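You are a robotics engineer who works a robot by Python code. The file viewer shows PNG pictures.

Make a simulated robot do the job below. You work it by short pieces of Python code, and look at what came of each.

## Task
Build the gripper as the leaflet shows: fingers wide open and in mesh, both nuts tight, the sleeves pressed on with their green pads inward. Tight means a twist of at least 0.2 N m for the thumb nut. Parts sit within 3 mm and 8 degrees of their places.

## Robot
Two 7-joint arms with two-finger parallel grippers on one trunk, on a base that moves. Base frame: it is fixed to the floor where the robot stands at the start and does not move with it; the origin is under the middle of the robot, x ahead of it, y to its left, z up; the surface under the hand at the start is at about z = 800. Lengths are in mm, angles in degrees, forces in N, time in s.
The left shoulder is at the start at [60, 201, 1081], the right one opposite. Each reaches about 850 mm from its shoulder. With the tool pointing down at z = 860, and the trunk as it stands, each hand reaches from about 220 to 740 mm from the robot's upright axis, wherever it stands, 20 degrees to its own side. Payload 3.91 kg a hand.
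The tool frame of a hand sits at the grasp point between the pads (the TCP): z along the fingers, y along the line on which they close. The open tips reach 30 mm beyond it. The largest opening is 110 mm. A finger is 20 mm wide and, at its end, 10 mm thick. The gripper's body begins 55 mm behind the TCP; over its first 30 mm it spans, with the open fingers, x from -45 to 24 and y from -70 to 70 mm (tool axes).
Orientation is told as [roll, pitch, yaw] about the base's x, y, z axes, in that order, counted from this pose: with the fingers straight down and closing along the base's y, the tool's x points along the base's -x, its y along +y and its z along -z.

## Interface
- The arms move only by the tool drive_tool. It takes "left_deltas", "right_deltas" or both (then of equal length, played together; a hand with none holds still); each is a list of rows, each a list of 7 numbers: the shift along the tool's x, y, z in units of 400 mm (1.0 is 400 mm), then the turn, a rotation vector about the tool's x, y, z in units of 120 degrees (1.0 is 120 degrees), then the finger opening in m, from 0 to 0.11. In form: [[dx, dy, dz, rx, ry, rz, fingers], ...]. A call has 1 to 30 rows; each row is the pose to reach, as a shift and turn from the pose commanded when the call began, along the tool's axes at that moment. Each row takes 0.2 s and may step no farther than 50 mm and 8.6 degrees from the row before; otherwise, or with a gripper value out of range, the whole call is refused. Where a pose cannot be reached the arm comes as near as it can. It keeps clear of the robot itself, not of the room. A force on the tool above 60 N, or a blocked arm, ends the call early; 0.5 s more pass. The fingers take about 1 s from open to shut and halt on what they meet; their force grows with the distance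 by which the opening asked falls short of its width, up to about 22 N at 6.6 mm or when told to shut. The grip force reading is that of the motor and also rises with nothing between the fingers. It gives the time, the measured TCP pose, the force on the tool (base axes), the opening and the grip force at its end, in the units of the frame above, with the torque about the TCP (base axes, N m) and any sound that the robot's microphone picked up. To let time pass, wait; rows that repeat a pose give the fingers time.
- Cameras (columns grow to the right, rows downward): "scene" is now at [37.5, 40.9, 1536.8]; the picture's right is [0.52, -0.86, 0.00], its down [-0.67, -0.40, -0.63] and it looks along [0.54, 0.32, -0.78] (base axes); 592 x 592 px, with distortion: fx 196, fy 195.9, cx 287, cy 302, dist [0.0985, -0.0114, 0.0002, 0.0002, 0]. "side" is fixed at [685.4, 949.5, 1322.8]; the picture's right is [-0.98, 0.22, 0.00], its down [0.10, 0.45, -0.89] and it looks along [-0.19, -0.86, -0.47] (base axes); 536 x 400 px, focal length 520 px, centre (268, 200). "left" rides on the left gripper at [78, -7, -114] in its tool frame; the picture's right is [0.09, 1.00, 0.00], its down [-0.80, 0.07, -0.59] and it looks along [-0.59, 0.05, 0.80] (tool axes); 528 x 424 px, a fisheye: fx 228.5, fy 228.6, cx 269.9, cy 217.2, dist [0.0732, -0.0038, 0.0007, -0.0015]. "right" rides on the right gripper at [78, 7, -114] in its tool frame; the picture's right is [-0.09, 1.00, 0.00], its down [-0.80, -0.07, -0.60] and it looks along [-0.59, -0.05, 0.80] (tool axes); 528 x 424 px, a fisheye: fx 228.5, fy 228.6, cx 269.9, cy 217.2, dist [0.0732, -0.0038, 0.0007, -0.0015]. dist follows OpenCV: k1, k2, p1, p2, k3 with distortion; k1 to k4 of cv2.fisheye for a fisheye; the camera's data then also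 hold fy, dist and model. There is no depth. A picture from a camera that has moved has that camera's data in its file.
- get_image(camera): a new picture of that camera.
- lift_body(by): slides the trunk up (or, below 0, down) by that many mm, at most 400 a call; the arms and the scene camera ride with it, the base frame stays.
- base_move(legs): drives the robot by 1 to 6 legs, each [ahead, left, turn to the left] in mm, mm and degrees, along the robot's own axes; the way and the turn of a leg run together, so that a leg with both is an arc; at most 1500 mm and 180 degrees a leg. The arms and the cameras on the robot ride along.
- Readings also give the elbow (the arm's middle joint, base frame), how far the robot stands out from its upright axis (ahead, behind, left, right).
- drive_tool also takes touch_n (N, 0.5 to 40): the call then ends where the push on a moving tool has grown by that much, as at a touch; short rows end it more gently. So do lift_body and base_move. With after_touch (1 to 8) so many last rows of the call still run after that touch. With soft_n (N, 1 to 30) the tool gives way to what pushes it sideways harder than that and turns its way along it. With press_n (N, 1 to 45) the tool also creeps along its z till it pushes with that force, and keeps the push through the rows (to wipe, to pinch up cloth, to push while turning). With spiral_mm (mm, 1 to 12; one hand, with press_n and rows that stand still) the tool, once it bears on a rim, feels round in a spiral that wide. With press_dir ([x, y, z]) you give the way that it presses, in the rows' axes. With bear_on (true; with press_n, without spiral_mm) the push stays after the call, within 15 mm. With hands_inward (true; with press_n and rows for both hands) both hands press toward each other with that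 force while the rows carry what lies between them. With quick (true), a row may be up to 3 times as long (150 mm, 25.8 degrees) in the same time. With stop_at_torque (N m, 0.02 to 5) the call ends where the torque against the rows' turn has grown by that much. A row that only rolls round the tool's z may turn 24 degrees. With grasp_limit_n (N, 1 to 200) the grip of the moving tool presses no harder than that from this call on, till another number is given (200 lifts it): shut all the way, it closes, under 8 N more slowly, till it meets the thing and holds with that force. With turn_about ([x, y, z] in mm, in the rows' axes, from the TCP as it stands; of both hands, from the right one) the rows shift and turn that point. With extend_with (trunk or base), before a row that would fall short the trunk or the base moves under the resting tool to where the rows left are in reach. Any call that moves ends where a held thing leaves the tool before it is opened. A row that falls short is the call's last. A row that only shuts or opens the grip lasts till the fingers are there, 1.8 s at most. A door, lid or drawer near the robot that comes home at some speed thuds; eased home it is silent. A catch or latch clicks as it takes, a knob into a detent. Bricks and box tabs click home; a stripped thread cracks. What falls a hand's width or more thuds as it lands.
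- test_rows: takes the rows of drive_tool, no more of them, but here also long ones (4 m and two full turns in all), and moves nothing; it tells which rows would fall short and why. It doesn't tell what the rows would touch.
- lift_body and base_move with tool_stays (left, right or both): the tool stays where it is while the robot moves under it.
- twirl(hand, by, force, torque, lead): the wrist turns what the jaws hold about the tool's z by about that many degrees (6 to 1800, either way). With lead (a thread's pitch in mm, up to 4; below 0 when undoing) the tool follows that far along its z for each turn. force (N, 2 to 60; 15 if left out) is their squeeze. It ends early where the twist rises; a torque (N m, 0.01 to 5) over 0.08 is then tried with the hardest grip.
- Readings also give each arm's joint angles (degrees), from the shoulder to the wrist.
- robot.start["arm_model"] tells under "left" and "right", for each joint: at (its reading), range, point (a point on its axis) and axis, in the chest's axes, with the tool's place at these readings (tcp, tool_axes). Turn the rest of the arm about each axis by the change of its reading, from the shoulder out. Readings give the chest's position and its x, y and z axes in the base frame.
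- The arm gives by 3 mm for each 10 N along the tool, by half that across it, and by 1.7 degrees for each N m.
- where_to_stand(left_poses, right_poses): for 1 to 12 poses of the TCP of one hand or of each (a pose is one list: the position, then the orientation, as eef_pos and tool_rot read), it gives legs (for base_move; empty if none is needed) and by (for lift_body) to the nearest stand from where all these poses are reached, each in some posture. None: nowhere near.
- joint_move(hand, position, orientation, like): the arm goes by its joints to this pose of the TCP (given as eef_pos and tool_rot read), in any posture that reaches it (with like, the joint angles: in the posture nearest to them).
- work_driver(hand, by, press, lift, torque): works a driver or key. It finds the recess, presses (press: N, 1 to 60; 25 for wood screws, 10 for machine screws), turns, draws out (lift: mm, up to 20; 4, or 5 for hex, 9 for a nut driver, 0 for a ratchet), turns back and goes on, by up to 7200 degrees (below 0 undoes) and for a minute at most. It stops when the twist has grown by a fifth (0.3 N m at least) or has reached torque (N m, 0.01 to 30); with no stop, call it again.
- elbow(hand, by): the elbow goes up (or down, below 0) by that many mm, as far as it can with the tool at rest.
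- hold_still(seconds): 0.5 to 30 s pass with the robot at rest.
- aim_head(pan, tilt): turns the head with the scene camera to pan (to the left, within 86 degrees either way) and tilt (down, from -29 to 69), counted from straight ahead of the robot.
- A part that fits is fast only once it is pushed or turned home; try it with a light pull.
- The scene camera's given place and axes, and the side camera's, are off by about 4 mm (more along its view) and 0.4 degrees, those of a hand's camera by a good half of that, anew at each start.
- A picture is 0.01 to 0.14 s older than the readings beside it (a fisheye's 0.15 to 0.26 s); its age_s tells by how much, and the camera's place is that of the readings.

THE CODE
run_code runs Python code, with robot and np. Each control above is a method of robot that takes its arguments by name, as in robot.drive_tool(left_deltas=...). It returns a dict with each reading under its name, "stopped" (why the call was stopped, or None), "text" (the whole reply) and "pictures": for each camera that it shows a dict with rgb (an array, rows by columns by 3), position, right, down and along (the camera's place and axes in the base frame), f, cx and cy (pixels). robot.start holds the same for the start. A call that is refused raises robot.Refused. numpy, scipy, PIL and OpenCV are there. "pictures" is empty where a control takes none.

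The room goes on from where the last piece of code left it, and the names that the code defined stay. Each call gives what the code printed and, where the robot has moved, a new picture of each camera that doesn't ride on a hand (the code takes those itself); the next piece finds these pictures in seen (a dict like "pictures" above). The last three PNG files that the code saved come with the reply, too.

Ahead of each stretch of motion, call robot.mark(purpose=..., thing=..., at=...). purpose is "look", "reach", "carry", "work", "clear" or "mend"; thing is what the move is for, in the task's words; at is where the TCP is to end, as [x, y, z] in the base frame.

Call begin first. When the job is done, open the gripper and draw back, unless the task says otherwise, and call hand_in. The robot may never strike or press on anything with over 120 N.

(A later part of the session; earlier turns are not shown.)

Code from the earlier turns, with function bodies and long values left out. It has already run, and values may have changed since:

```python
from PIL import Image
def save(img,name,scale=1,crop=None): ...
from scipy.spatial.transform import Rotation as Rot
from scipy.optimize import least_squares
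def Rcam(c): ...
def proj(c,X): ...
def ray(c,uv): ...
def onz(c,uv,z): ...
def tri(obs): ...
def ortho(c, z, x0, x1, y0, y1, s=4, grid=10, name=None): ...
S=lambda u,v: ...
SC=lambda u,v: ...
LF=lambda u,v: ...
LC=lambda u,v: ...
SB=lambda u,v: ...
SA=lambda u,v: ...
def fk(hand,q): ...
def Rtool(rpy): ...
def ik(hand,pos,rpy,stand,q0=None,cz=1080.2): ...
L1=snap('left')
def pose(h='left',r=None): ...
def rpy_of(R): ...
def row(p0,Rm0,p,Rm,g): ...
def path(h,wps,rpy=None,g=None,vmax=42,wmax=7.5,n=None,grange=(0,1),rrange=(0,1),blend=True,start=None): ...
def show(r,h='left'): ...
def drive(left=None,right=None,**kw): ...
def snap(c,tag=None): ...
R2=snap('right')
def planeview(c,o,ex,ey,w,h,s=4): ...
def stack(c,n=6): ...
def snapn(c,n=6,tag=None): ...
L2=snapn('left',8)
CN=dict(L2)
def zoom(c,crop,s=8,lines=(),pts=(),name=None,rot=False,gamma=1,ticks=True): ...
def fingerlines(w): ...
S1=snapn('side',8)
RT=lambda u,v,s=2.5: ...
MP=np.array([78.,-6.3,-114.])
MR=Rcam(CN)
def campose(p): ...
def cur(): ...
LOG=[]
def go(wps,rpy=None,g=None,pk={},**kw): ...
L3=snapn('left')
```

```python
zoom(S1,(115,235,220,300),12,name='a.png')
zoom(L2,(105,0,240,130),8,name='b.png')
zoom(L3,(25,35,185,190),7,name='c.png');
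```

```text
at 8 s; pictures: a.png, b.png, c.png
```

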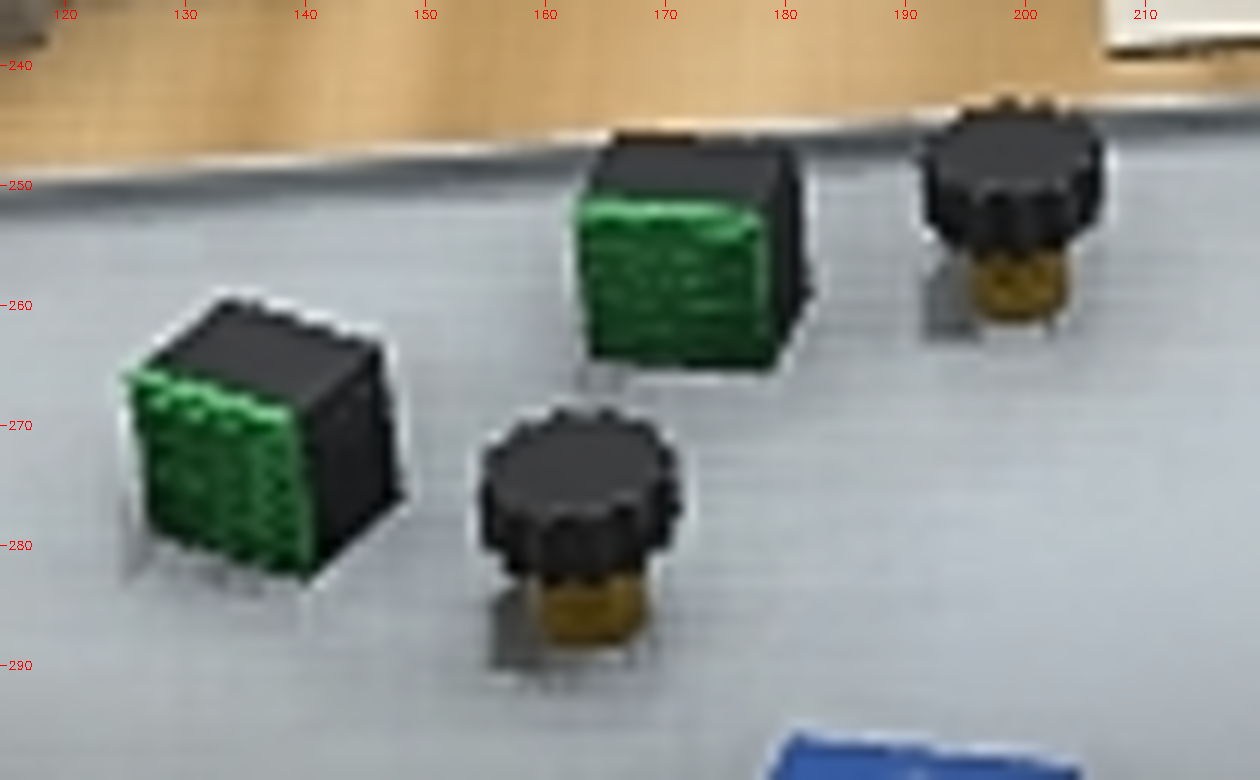

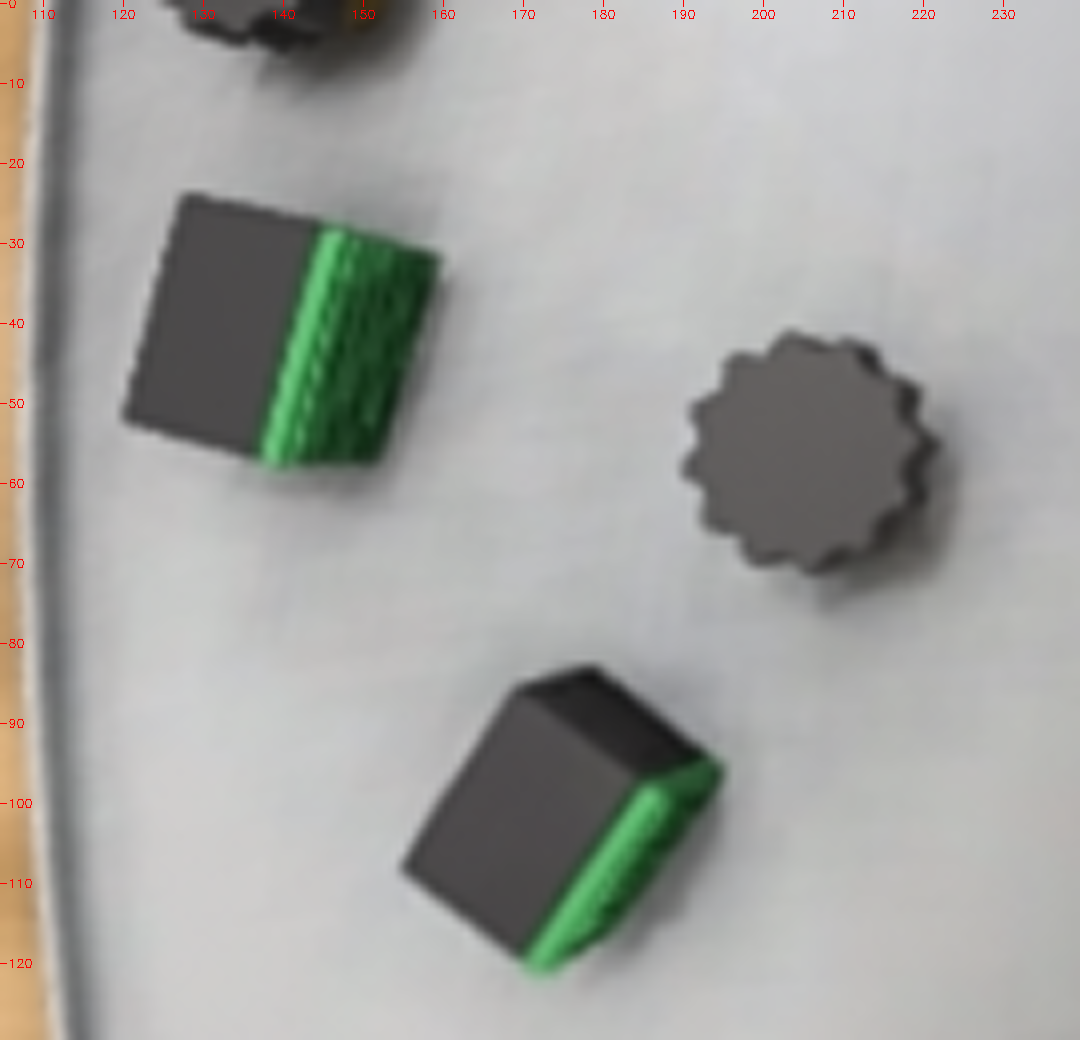

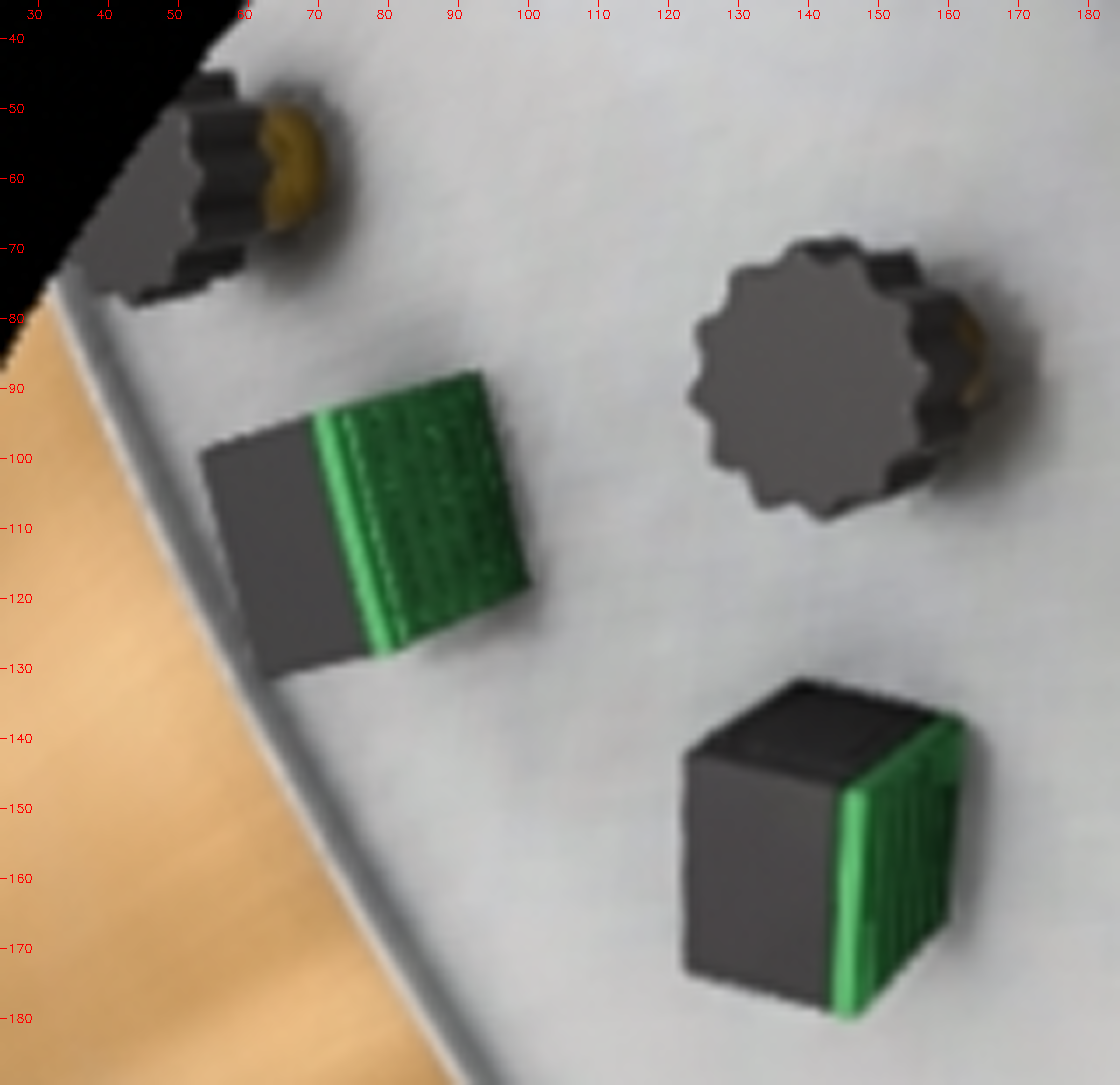

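```python
def Z(crop,s): return lambda u,v:(crop[0]+(u+.5)/s-.5,crop[1]+(v+.5)/s-.5)
sa=Z((55,290),8); l2=Z((240,0),6); l3=Z((290,0),6); sb=Z((115,235),12); m2=Z((105,0),8); m3=Z((25,35),7)
VIEWS={'S':S1,'L2':L2,'L3':L3}
OBS={
'p2A':{'L2':l2(803,935),'L3':l3(788,712),'S':sa(487,216)},
'p2B':{'L2':l2(912,972),'L3':l3(972,706),'S':sa(466,302)},
'p2C':{'L2':l2(878,1042),'L3':l3(953,835),'S':sa(392,304)},
'p2D':{'L2':l2(772,1005),'L3':l3(778,846),'S':sa(418,215)},
'f2a':{'L2':l2(592,750),'L3':l3(380,570),'S':sa(581,409)},
'f2b':{'L2':l2(796,828),'L3':l3(695,553),'S':sa(536,587)},
'f2b_bot':{'L3':l3(655,543),'S':sa(543,630)},
'r2end':{'L2':l2(447,1163),'L3':l3(388,1163),'S':sa(108,428)},
'p1A':{'L2':l2(1012,452),'S':sa(918,200)},
'p1B':{'L2':l2(1125,520),'S':sa(906,281)},
'p1C':{'L2':l2(1088,597),'S':sa(826,281)},
'p1D':{'L2':l2(978,528),'S':sa(846,200)},
'f1a':{'L2':l2(962,603),'L3':l3(778,155),'S':sa(816,624)},
'f1c':{'L2':l2(812,391),'S':sa(975,448)},
'r1end':{'L2':l2(1147,185),'S':sa(1312,623)},
'h1':{'L2':l2(194,107),'S':sa(1089,91)},
'h2':{'L2':l2(617,346),'S':sa(971,351)},
'bc1':{'L2':l2(731,279),'S':sa(1063,406)},
'bc2':{'L2':l2(78,193),'S':sa(1008,50)},
'knob':{'L2':l2(428,210),'S':sa(1030,172)},
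'pin':{'L2':l2(126,937),'S':sa(359,163),'L3':tuple(proj(L3,[798.6,298.3,816]))},
'sA1':{'L2':m2(513,688),'L3':m3(684,752),'S':sb(381,343)},
'sA2':{'L2':m2(400,868),'L3':m3(684,970),'S':sb(228,298)},
'sA1b':{'L2':m2(594,663),'L3':m3(803,677),'S':sb(406,495)},
'sB1':{'L2':m2(183,191),'L3':m3(199,455),'S':sb(795,140)},
'sB2':{'L2':m2(121,419),'L3':m3(262,683),'S':sb(618,132)},
'sBg1':{'L2':m2(443,255),'L3':m3(483,369),'S':sb(772,372)},
'sBg2':{'L2':m2(380,463),'L3':m3(532,586),'S':sb(588,360)},
'nut1':{'L2':m2(802,452),'L3':m3(808,385),'S':sb(578,460)},
}
def adj(c,d):
    # d: shift (base, mm) and turn (base, deg) of a camera
    o=dict(c); R=Rcam(c)@Rot.from_rotvec(np.radians(d[3:])).as_matrix().T
    o.update(position=np.array(c['position'])+d[:3],right=R[0],down=R[1],along=R[2]); return o
def mount(c,m):
    Rt=Rcam(c).T@MR
    return adj(c,np.r_[Rt@m[:3],Rt@m[3:]])
CN['position']=MP.copy()
tipobs=proj(dict(CN,position=np.array([77.8,-6.5,-114.])),[0,0,30])+np.array([-1.7,0.8])
def bundle(VIEWS,OBS,sp=0.5,sr=0.08,extra=None,verbose=True):
    vs=list(VIEWS); ks=list(OBS)
    X0=np.array([tri([(VIEWS[v],uv) for v,uv in OBS[k].items()])[0] for k in ks])
    def unpack(x):
        m=x[:6]; D=x[6:6+6*len(vs)].reshape(-1,6); X=x[6+6*len(vs):].reshape(-1,3)
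        C={v:adj(mount(VIEWS[v],m) if VIEWS[v].get('cam','left')=='left' else VIEWS[v],D[i]) for i,v in enumerate(vs)}
        return m,D,X,C
    idx={v:[i for i,k in enumerate(ks) if v in OBS[k]] for v in vs}
    UV={v:np.array([OBS[ks[i]][v] for i in idx[v]]) for v in vs}
    def f(x):
        m,D,X,C=unpack(x); res=[m[:3]/1.5,m[3:]/0.2]
        res.append((proj(adj(CN,m),[0,0,30])-tipobs)/np.array([0.3,0.7]))
        for i,v in enumerate(vs):
            left=VIEWS[v].get('cam','left')=='left'
            res+=[D[i,:3]/(sp if left else 5),D[i,3:]/(sr if left else 0.4)]
            res.append(((proj(C[v],X[idx[v]])-UV[v])/0.4).ravel())
        if extra: res.append(np.ravel(extra(dict(zip(ks,X)))))
        return np.concatenate(res)
    s=least_squares(f,np.r_[np.zeros(6+6*len(vs)),X0.ravel()],loss='soft_l1',f_scale=2)
    m,D,X,C=unpack(s.x)
    if verbose:
        print('mount',np.round(m,2))
        for i,v in enumerate(vs): print(v,np.round(D[i],2),'rms',np.round(np.sqrt(((proj(C[v],X[idx[v]])-UV[v])**2).mean()),2))
        for k,x in zip(ks,X): print(k,np.round(x,1),{v:tuple(np.round(proj(C[v],x)-uv,1).tolist()) for v,uv in OBS[k].items() if np.abs(proj(C[v],x)-uv).max()>0.8})
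    return m,dict(zip(ks,X)),C
def ex1(X):
    out=[]
    for grp in (['p2A','p2B','p2C','p2D','p1A','p1B','p1C','p1D'],['f2a','f2b','r2end','f1a','f1c','r1end'],['h1','h2','bc1','bc2'],['sA1','sA2','sB1','sB2'],['f2b_bot','sA1b','sBg1','sBg2']):
        z=np.array([X[k][2] for k in grp if k in X]); out+=list((z-z.mean())/0.3)
    return out
MNT,XP,CC=bundle(VIEWS,OBS,extra=ex1)
```

```text
mount [ 0.51  0.95 -0.35 -0.02  0.1   0.05]
S [-0.36  3.58 -0.37  0.    0.11  0.29] rms 0.2
L2 [-0.16 -0.29 -0.51 -0.04  0.01  0.17] rms 0.29
L3 [ 0.16  0.25  0.52  0.03 -0.01 -0.22] rms 0.18
p2A [765.6 391.2 870.5] {}
p2B [768.6 410.7 870.4] {}
p2C [780.2 408.9 870.4] {}
p2D [777.  389.5 870.8] {}
f2a [758.1 374.7 812.7] {'L2': (0.3, 0.8)}
f2b [764.8 415.3 812.6] {}
f2b_bot [764.9 415.4 802.2] {}
r2end [838.5 363.  812.9] {'L2': (-0.8, -1.3)}
p1A [697.1 402.1 870.6] {}
p1B [700.6 421.4 870.6] {}
p1C [712.1 419.  870.6] {}
p1D [707.8 399.9 870.6] {}
f1a [719.6 434.5 812.8] {}
f1c [691.9 398.7 812.7] {}
r1end [640.6 451.2 812.8] {}
h1 [664.2 298.  806.3] {}
h2 [691.3 367.4 806.3] {}
bc1 [676.5 384.3 806.2] {}
bc2 [678.9 281.9 806.3] {}
knob [677.3 333.1 817.1] {}
pin [800.1 298.9 812.8] {}
sA1 [728.9 210.5 827.9] {}
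sA2 [749.8 194.4 827.9] {}
sA1b [728.5 211.  802.1] {}
sB1 [669.4 170.9 828. ] {}
sB2 [694.6 161.5 827.9] {}
sBg1 [676.5 191.7 802.1] {}
sBg2 [701.8 182.7 802.1] {}
nut1 [703.7 244.1 827.7] {}
at 8 s; pictures: none, as the robot has not moved
```

```python
robot.mark(purpose='reach',thing='pinion',at=[800.1,298.9,835])
st=cur()
rows=path('left',[[800.1,298.7,834.8]],[0,0,-24],g=0.048,start=st,vmax=10)
rows.append(rows[-1][:6]+[0.048])
rows.append(rows[-1][:6]+[0.0])
r=drive(rows); print(cur()[0],rpy_of(cur()[1]))
L4=snapn('left'); 
zoom(L4,(200,130,330,240),9,name='a.png',rot=True,ticks=False);
ortho(mount(L4,MNT),812.5,778,823,276,321,20,5,'b.png');
```

```text
t 9.8 stopped None pos [800.7, 299.1, 835.8] rot [-0.3, 0.2, -24.5] F [-0.1, 0.5, -0.1] T [0.03, 0.0, -0.01] w 34.7 gf 22.2 q [5.7, 73.5, 6.0, 40.1, -27.9, 67.8, -12.9]
   | left joints allow a turn about the tool's z of: [160.0, -200.0]
[800.1439344  299.0049758  835.00931994] [ -0.10627339   0.2056225  -24.46801483]
at 10 s; pictures: scene, side, a.png, b.png
```

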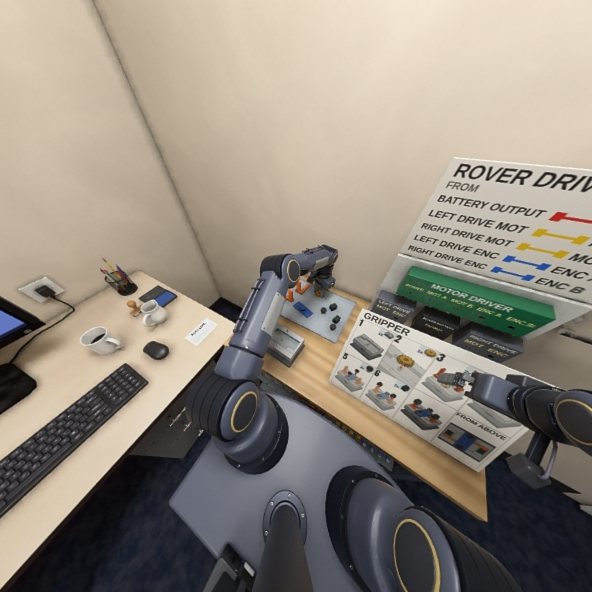

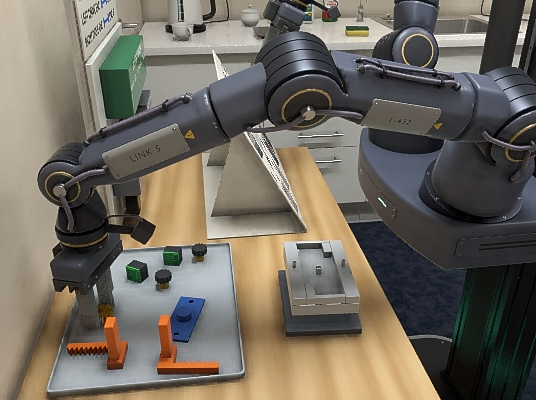

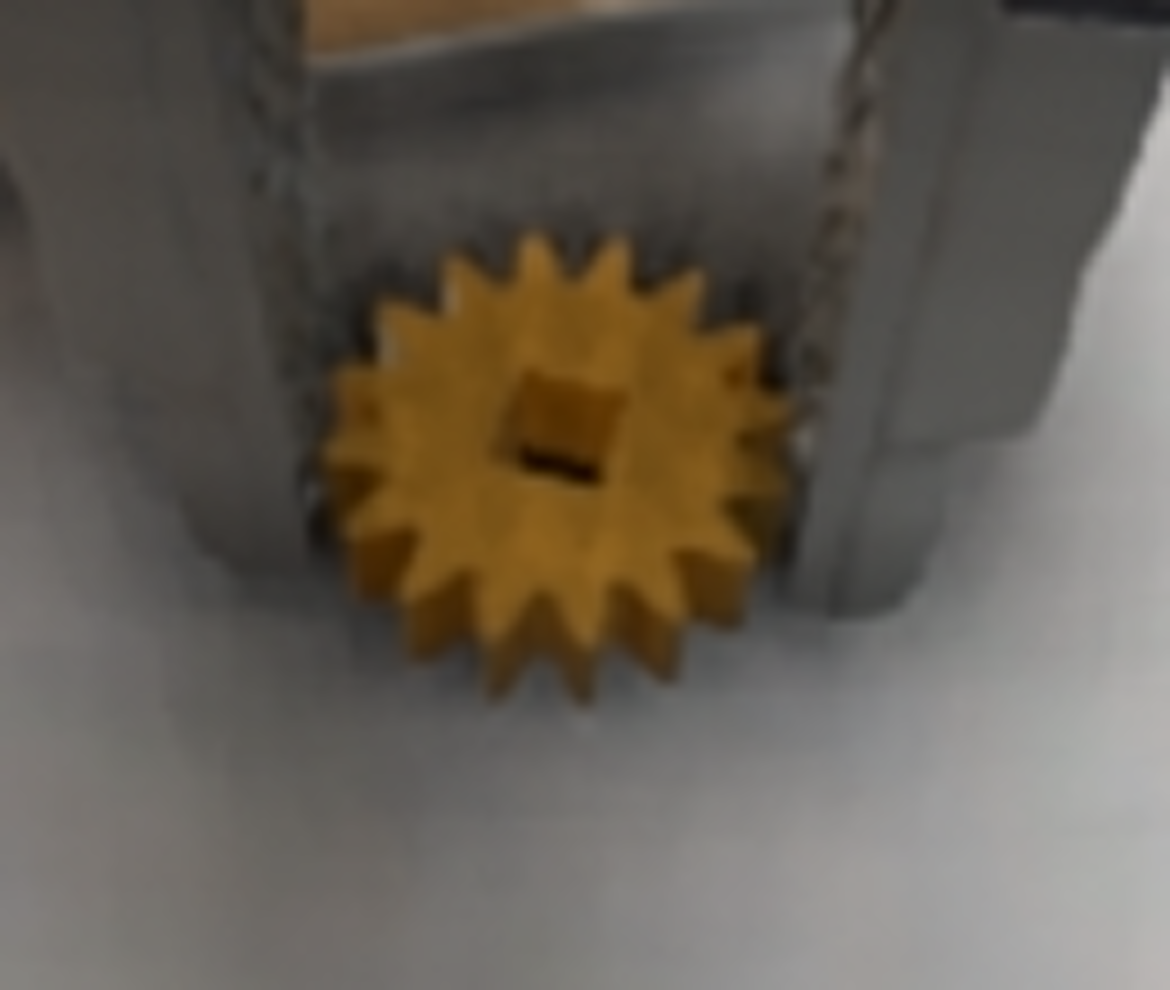

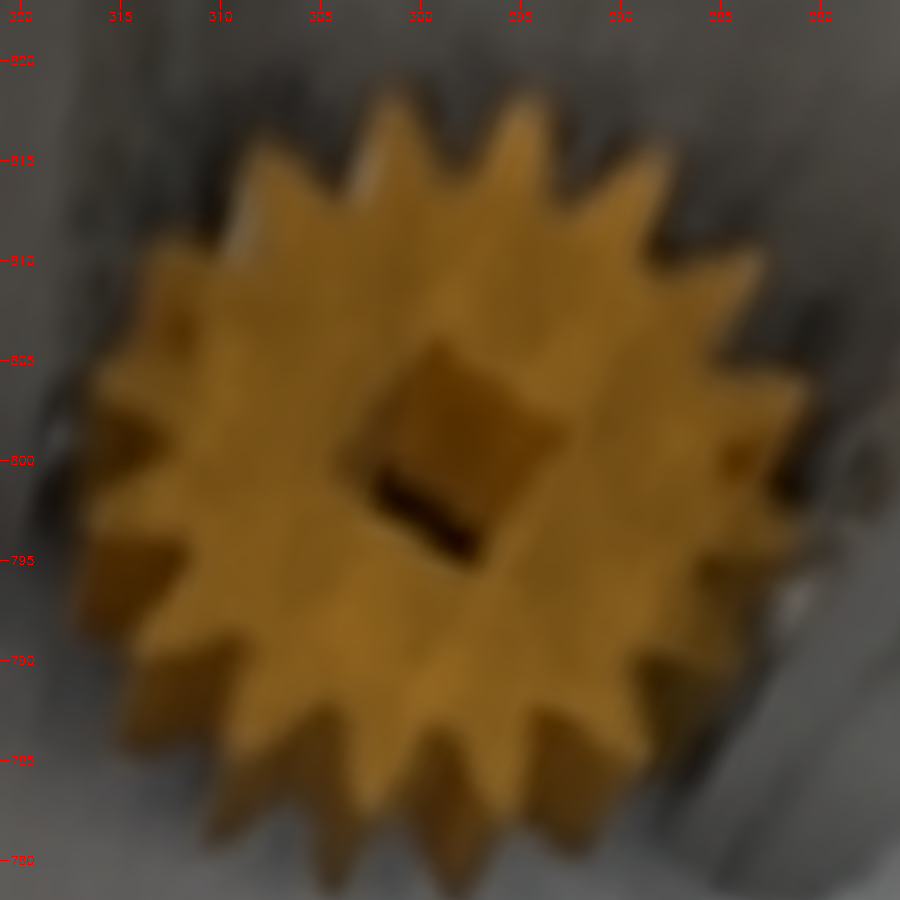

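```python
robot.mark(purpose='carry',thing='pinion',at=[471,336,892])
r=go([[797,299,945],[560,330,955],[492,336,930]],[0,0,0],pk=dict(rrange=(0.15,0.9)))
L5=snapn('left'); print(np.round(L5['Rt'].T@(L5['position']-L5['tcp']),2))
S5=snapn('side')
save(np.rot90(L5['rgb'],2),'a.png',2.5)
ortho(mount(L5,MNT),869,405,535,250,420,8,10,'b.png');
```

```text
t 12.6 stopped None pos [490.1, 335.1, 930.6] rot [-0.3, -0.2, 0.3] F [0.4, -0.3, -1.2] T [-0.02, -0.01, -0.01] w 34.7 gf 21.6 q [1.7, 19.9, -2.2, 124.5, -31.7, 38.3, 26.5]
   | left joints allow a turn about the tool's z of: [230.0, -230.0]
   cam-tcp [489.49 335.96 930.53] [-0.25 -0.26  0.19] target [492 336 930] [0, 0, 0] rows 12
[  78.73   -5.38 -113.85]
at 13 s; pictures: scene, side, a.png, b.png
```

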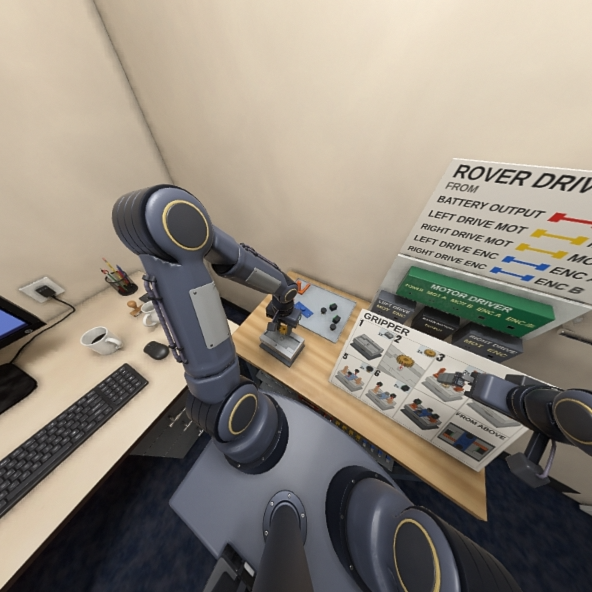

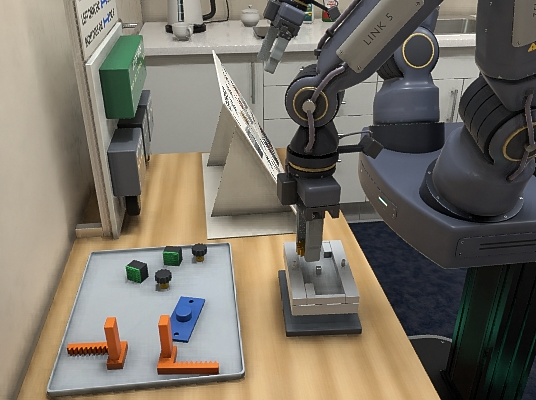

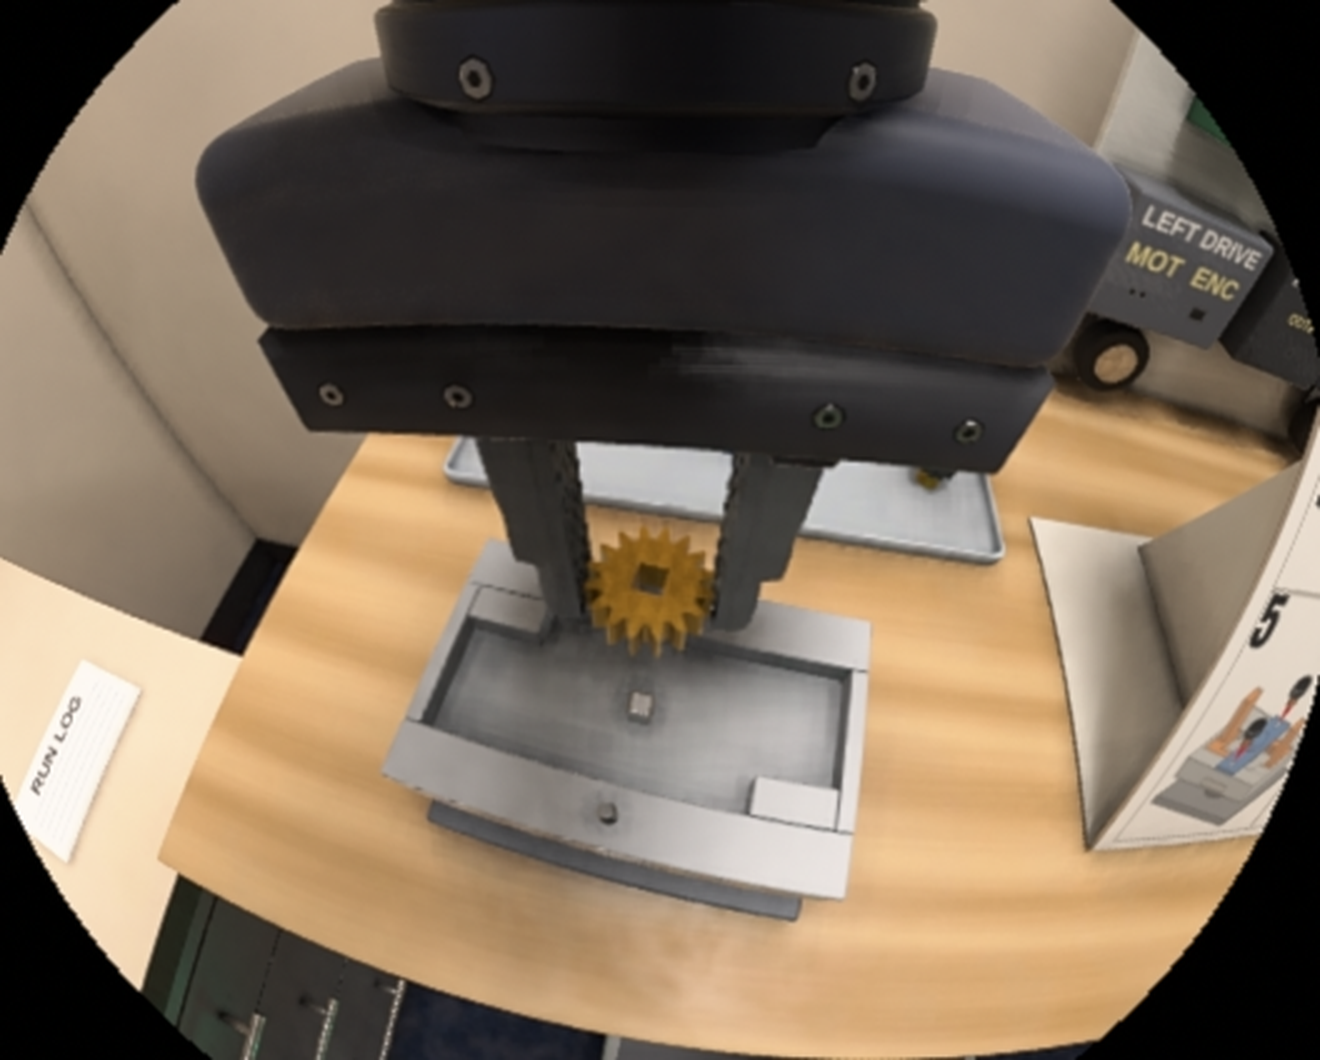

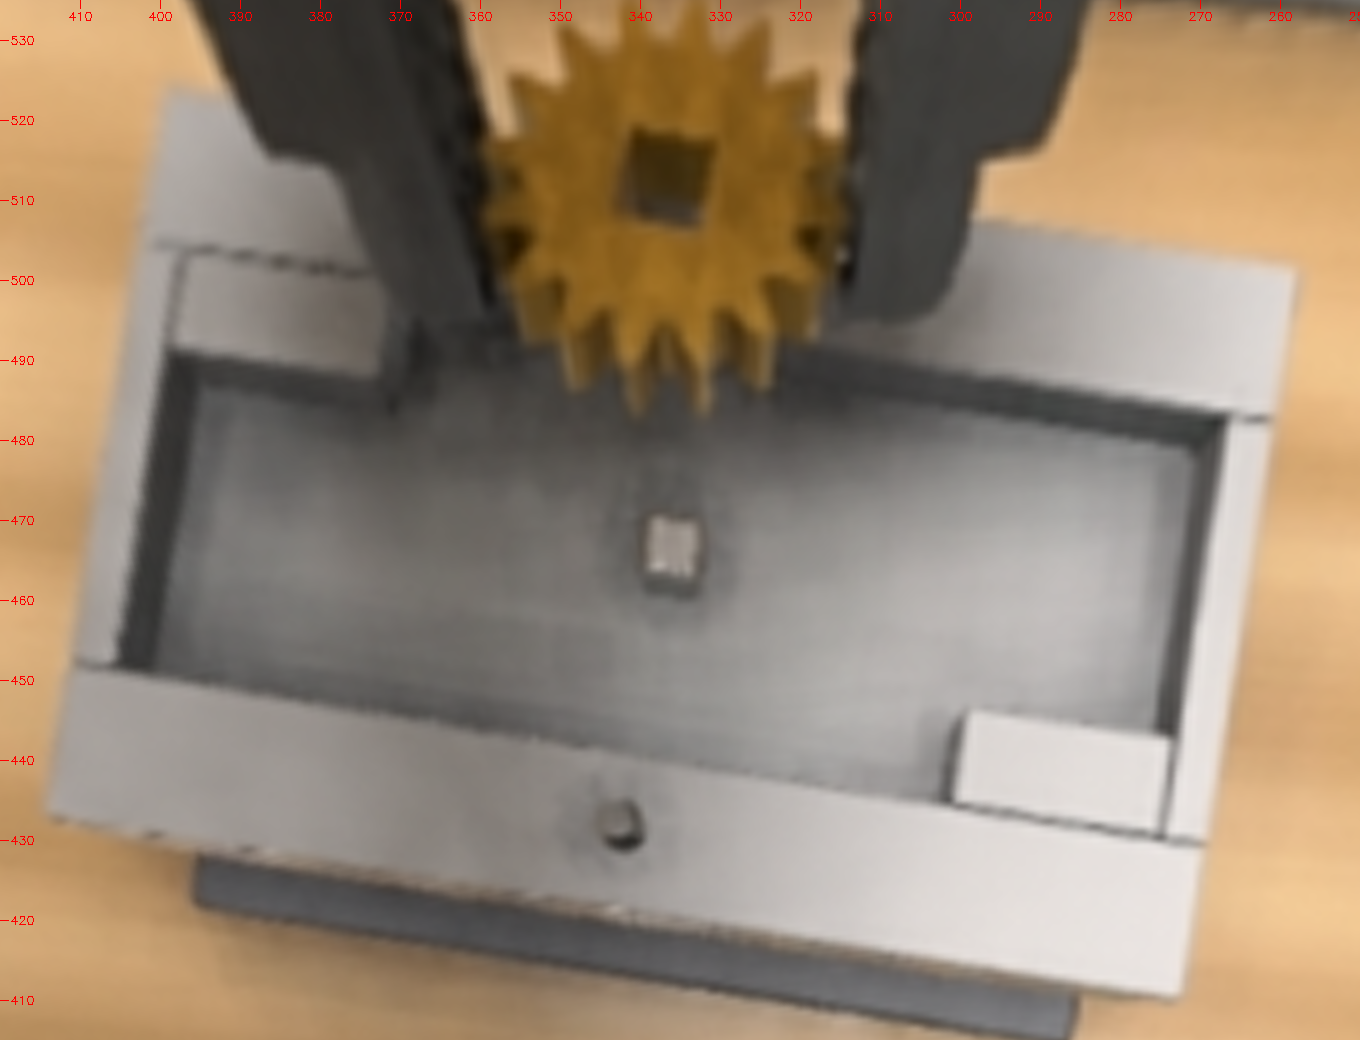

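```python
def O(c,z,x1,y1,s): return lambda u,v:tuple(proj(c,[x1-(v+.5)/s,y1-(u+.5)/s,z]))
o5=O(mount(L5,MNT),869,535,420,8); sh=Z((275,232),11)
VIEWS['L5']=L5
OBS.update({
'H++':{'L5':o5(168,88),'S':sh(203,735)},'H+-':{'L5':o5(1300,266),'S':sh(100,112)},
'H--':{'L5':o5(1183,997),'S':sh(722,90)},'H-+':{'L5':o5(44,817),'S':sh(930,708)},
'I+-':{'L5':o5(1228,414),'S':sh(232,123)},'I-+':{'L5':o5(116,667),'S':sh(775,681)},
'B1':{'L5':o5(966,707),'S':sh(535,221)},'B2':{'L5':o5(953,801),'S':sh(626,218)},'B3':{'L5':o5(1173,736),'S':sh(514,121)},
'B4':{'L5':o5(166,352),'S':sh(441,691)},'Fl':{'L5':o5(1195,447),'S':sh(247,188)},
'shaft':{'L5':o5(673,546),'S':sh(481,392)},'studN':{'L5':o5(620,822),'S':sh(756,305)}})
def ex2(X):
    out=ex1(X); z=np.array([X[k][2] for k in ['H++','H+-','H--','H-+','I+-','I-+','B1','B2','B3','B4']]); 
    return out+list((z-z.mean())/0.3)
MNT2,XP,CC=bundle(VIEWS,OBS,extra=ex2,verbose=False)
print(np.round(MNT2,2),{v:np.round(CC[v]['position']-VIEWS[v]['position'],2) for v in CC})
for k in list(OBS)[-13:]+['pin','p1A','f2b_bot']: print(k,np.round(XP[k],1),[np.round(proj(CC[v],XP[k])-uv,1) for v,uv in OBS[k].items()])
a=ortho(mount(L5,MNT),869,455,479,324,348,30,2); b=ortho(mount(L5,MNT),908,468,512,314,358,720/44,5)
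Image.fromarray(np.hstack([a,b[:720]])).save('a.png')
```

```text
[ 0.61  0.91 -0.29 -0.08  0.08  0.14] {'S': array([-0.45,  9.31,  2.86]), 'L2': array([-0.92,  0.61, -0.09]), 'L3': array([-0.06,  1.49,  0.42]), 'L5': array([-0.44,  0.75,  0.48])}
H++ [526.4 400.4 865.5] [array([ 0.3, -0.2]), array([-0.4, -0.5])]
H+- [503.5 255.8 865.7] [array([ 0. , -0.1]), array([-0.1,  0. ])]
H-- [410.4 270.8 865.7] [array([-0.1, -0. ]), array([0. , 0.2])]
H-+ [433.6 416.1 865.6] [array([0. , 0.1]), array([ 0.1, -0.2])]
I+- [484.8 264.9 865.7] [array([-0.2,  0.1]), array([0.3, 0.6])]
I-+ [452.4 406.9 865.7] [array([ 0.1, -0.3]), array([-0.7,  0. ])]
B1 [447.6 298.4 865.6] [array([-0.1,  0.3]), array([0.7, 0. ])]
B2 [435.4 300.1 865.6] [array([0., 0.]), array([ 0., -0.])]
B3 [443.7 272.1 865.7] [array([-0., -0.]), array([-0. ,  0.1])]
B4 [493.2 400.3 865.6] [array([-0.2,  0.3]), array([0.7, 0.2])]
Fl [483.8 266.3 856.6] [array([ 0.1, -0.2]), array([-0.4, -0.3])]
shaft [468.5 335.8 864.4] [array([-0.,  0.]), array([0.1, 0. ])]
studN [431.4 341.8 877.5] [array([-0.,  0.]), array([0., 0.])]
pin [800.7 298.8 811. ] [array([-0. ,  0.2]), array([0.3, 0.1]), array([-0., -0.])]
p1A [696.9 403.2 869.2] [array([ 0. , -0.1]), array([-0.2,  0. ])]
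f2b_bot [765.5 416.5 800.2] [array([-0.1,  0.1]), array([0.1, 0.2])]
at 13 s; pictures: a.png
```

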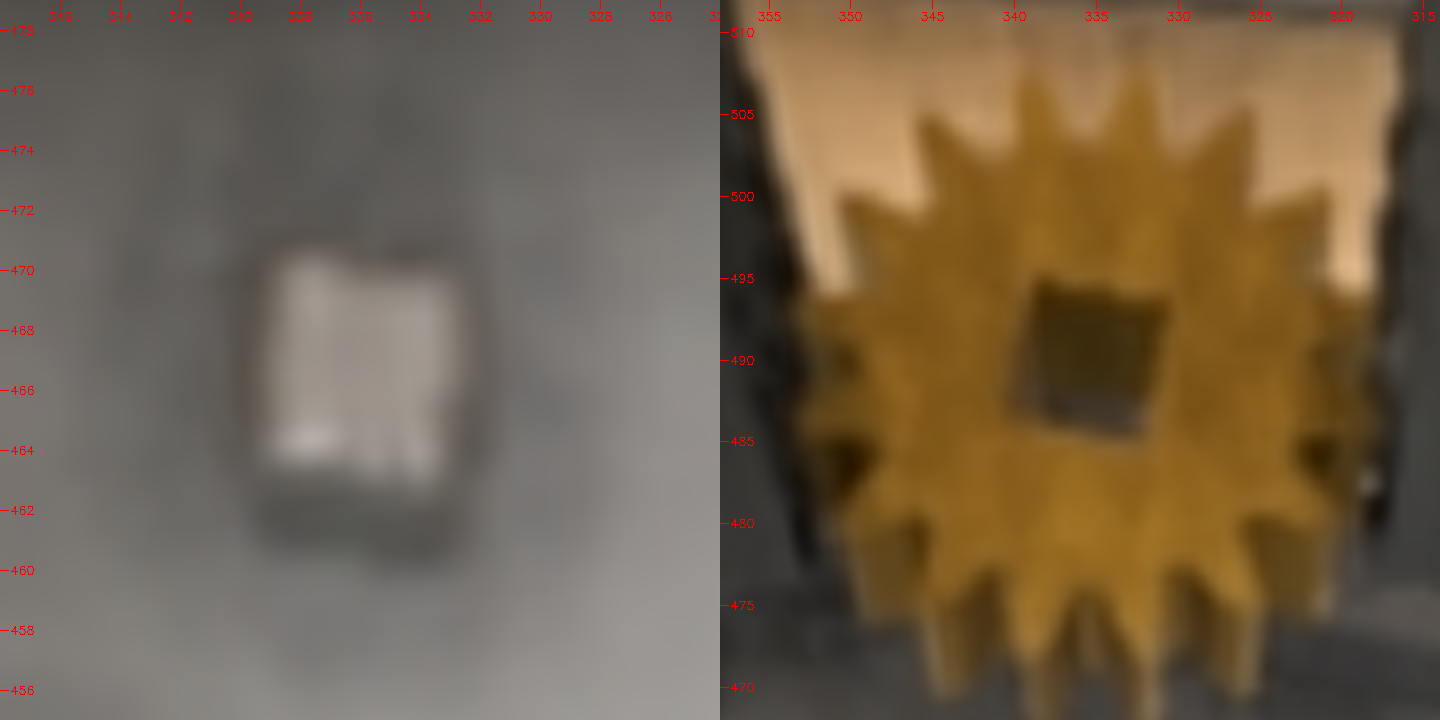

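```python
r=go([[467.8,336.4,905]],[0,0,1.2],pk=dict(vmax=12))
L6=snapn('left'); print(np.round(L6['Rt'].T@(L6['position']-L6['tcp']),2))
S6=snapn('side')
ortho(mount(L6,MNT),867,405,535,250,420,8,10,'a.png');
zoom(S6,(275,222,370,322),10,name='b.png');
```

```text
t 13.8 stopped None pos [468.6, 336.8, 904.9] rot [0.2, 0.1, 1.0] F [0.2, 0.6, -0.9] T [-0.02, -0.01, 0.0] w 34.7 gf 21.5 q [0.8, 22.1, -5.1, 129.2, -36.1, 32.0, 31.4]
   | left joints allow a turn about the tool's z of: [230.0, -240.0]
   cam-tcp [468.28 337.19 904.6 ] [0.28 0.1  0.99] target [467.8 336.4 905. ] [0, 0, 1.2] rows 4
[  78.32   -6.04 -113.69]
at 14 s; pictures: scene, side, a.png, b.png
```

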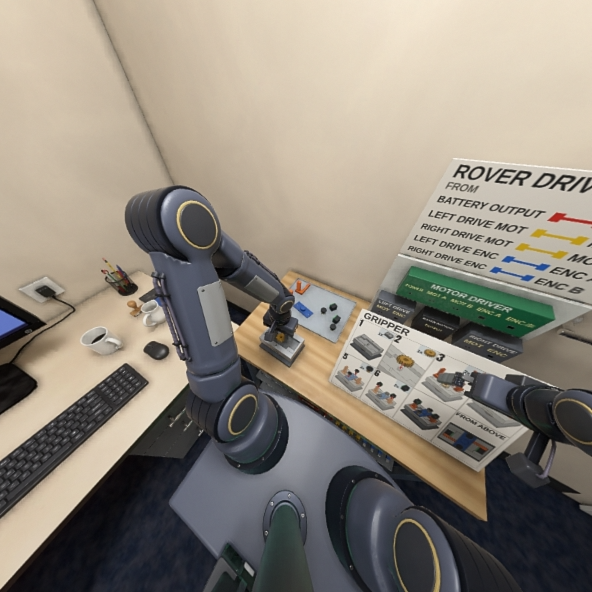

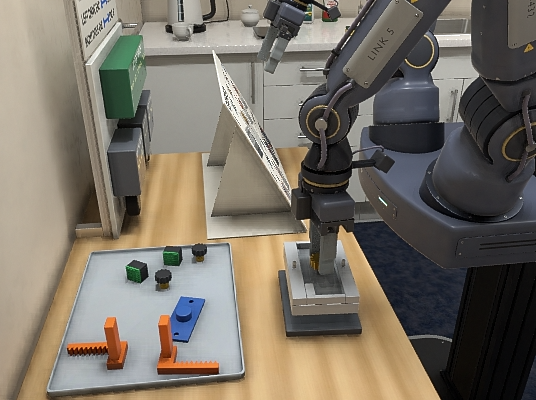

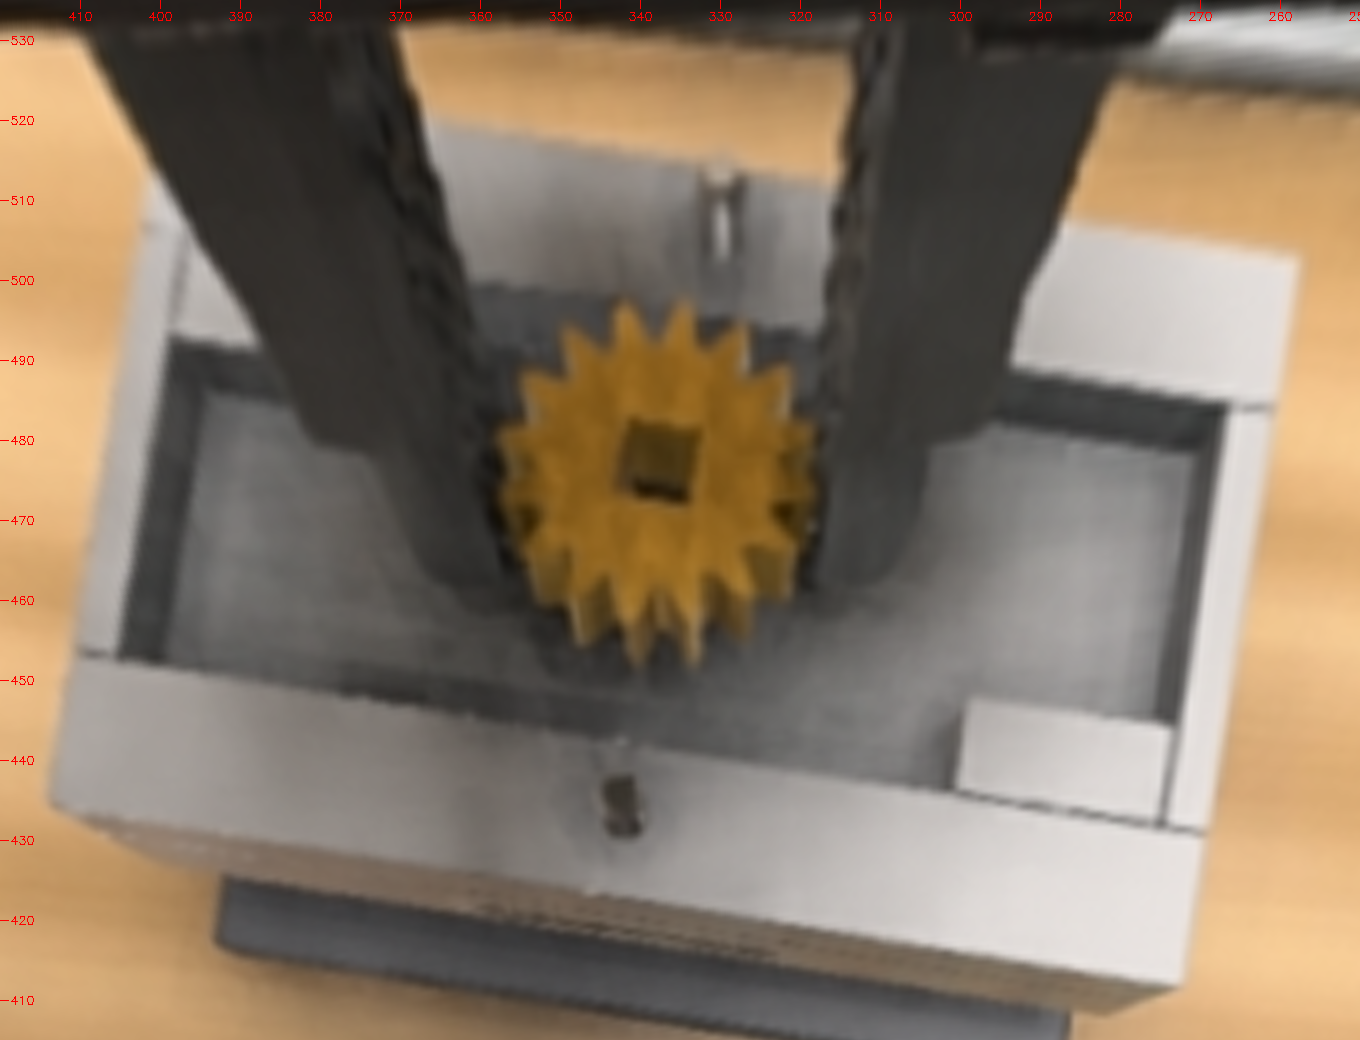

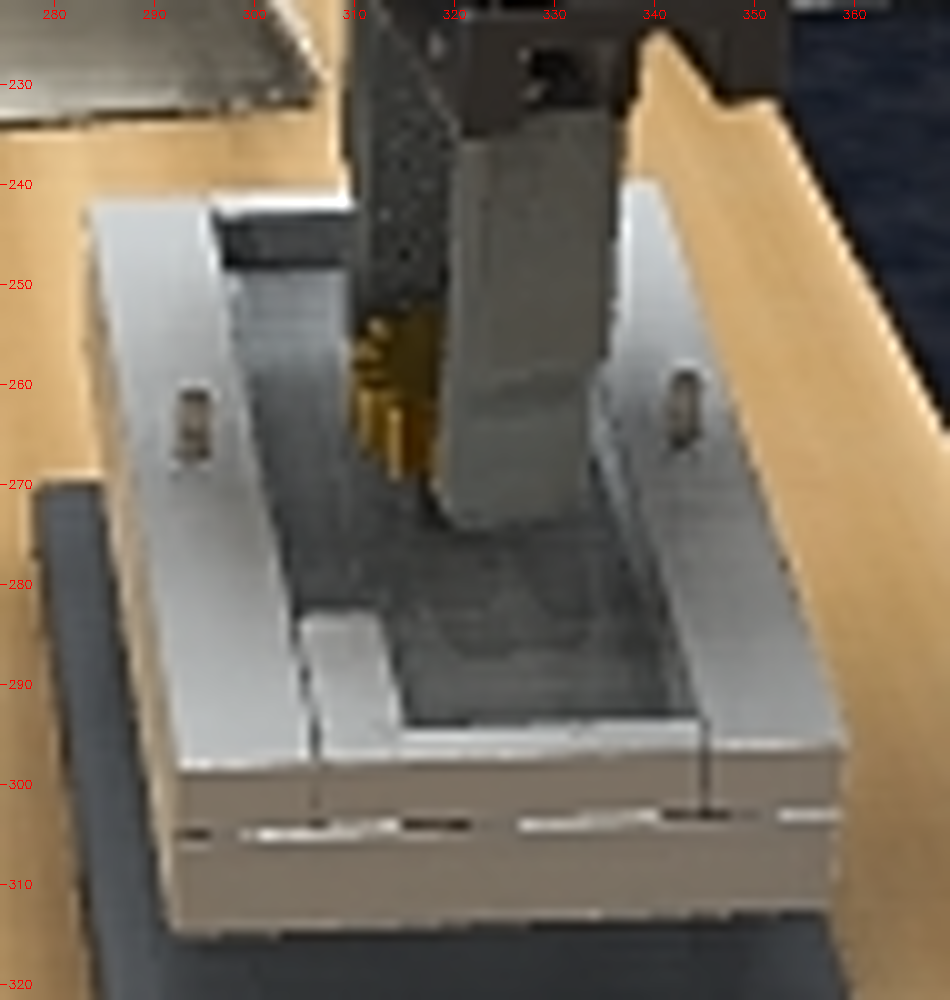

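```python
st=cur(); p0=st[0]
tx,ty=p0[0]+0.3,p0[1]-1.3
Rm=Rtool([0,0,1.2])
rows=[row(*st,[tx,ty,z],Rm,0.0) for z in (902.5,900.5,898,895.5,893,890.5,888,886,884.5)]
r=drive(rows,touch_n=4); print(cur()[0],rpy_of(cur()[1]))
L7=snapn('left')
ortho(mount(L7,MNT),867,405,535,250,420,8,10,'a.png');
```

```text
t 15.1 stopped stopped in row 4 (left hand): the force on the tool changed by as much as was asked; the commanded pose now lies on the row's line, as far along as the tool got pos [469.6, 335.7, 900.9] rot [-0.3, -0.1, 1.6] F [-0.4, 0.9, -1.3] T [0.02, -0.01, -0.02] w 34.7 gf 21.8 q [1.0, 23.0, -5.4, 129.3, -36.1, 30.7, 31.9]
   | left joints allow a turn about the tool's z of: [230.0, -240.0]
   | stopped in row 4 (left hand): the force on the tool changed by as much as was asked; the commanded pose now lies on the row's line, as far along as the tool got
[469.24309604 335.63758354 901.3020191 ] [-0.16794919 -0.01468575  1.52300225]
at 15 s; pictures: scene, side, a.png
```

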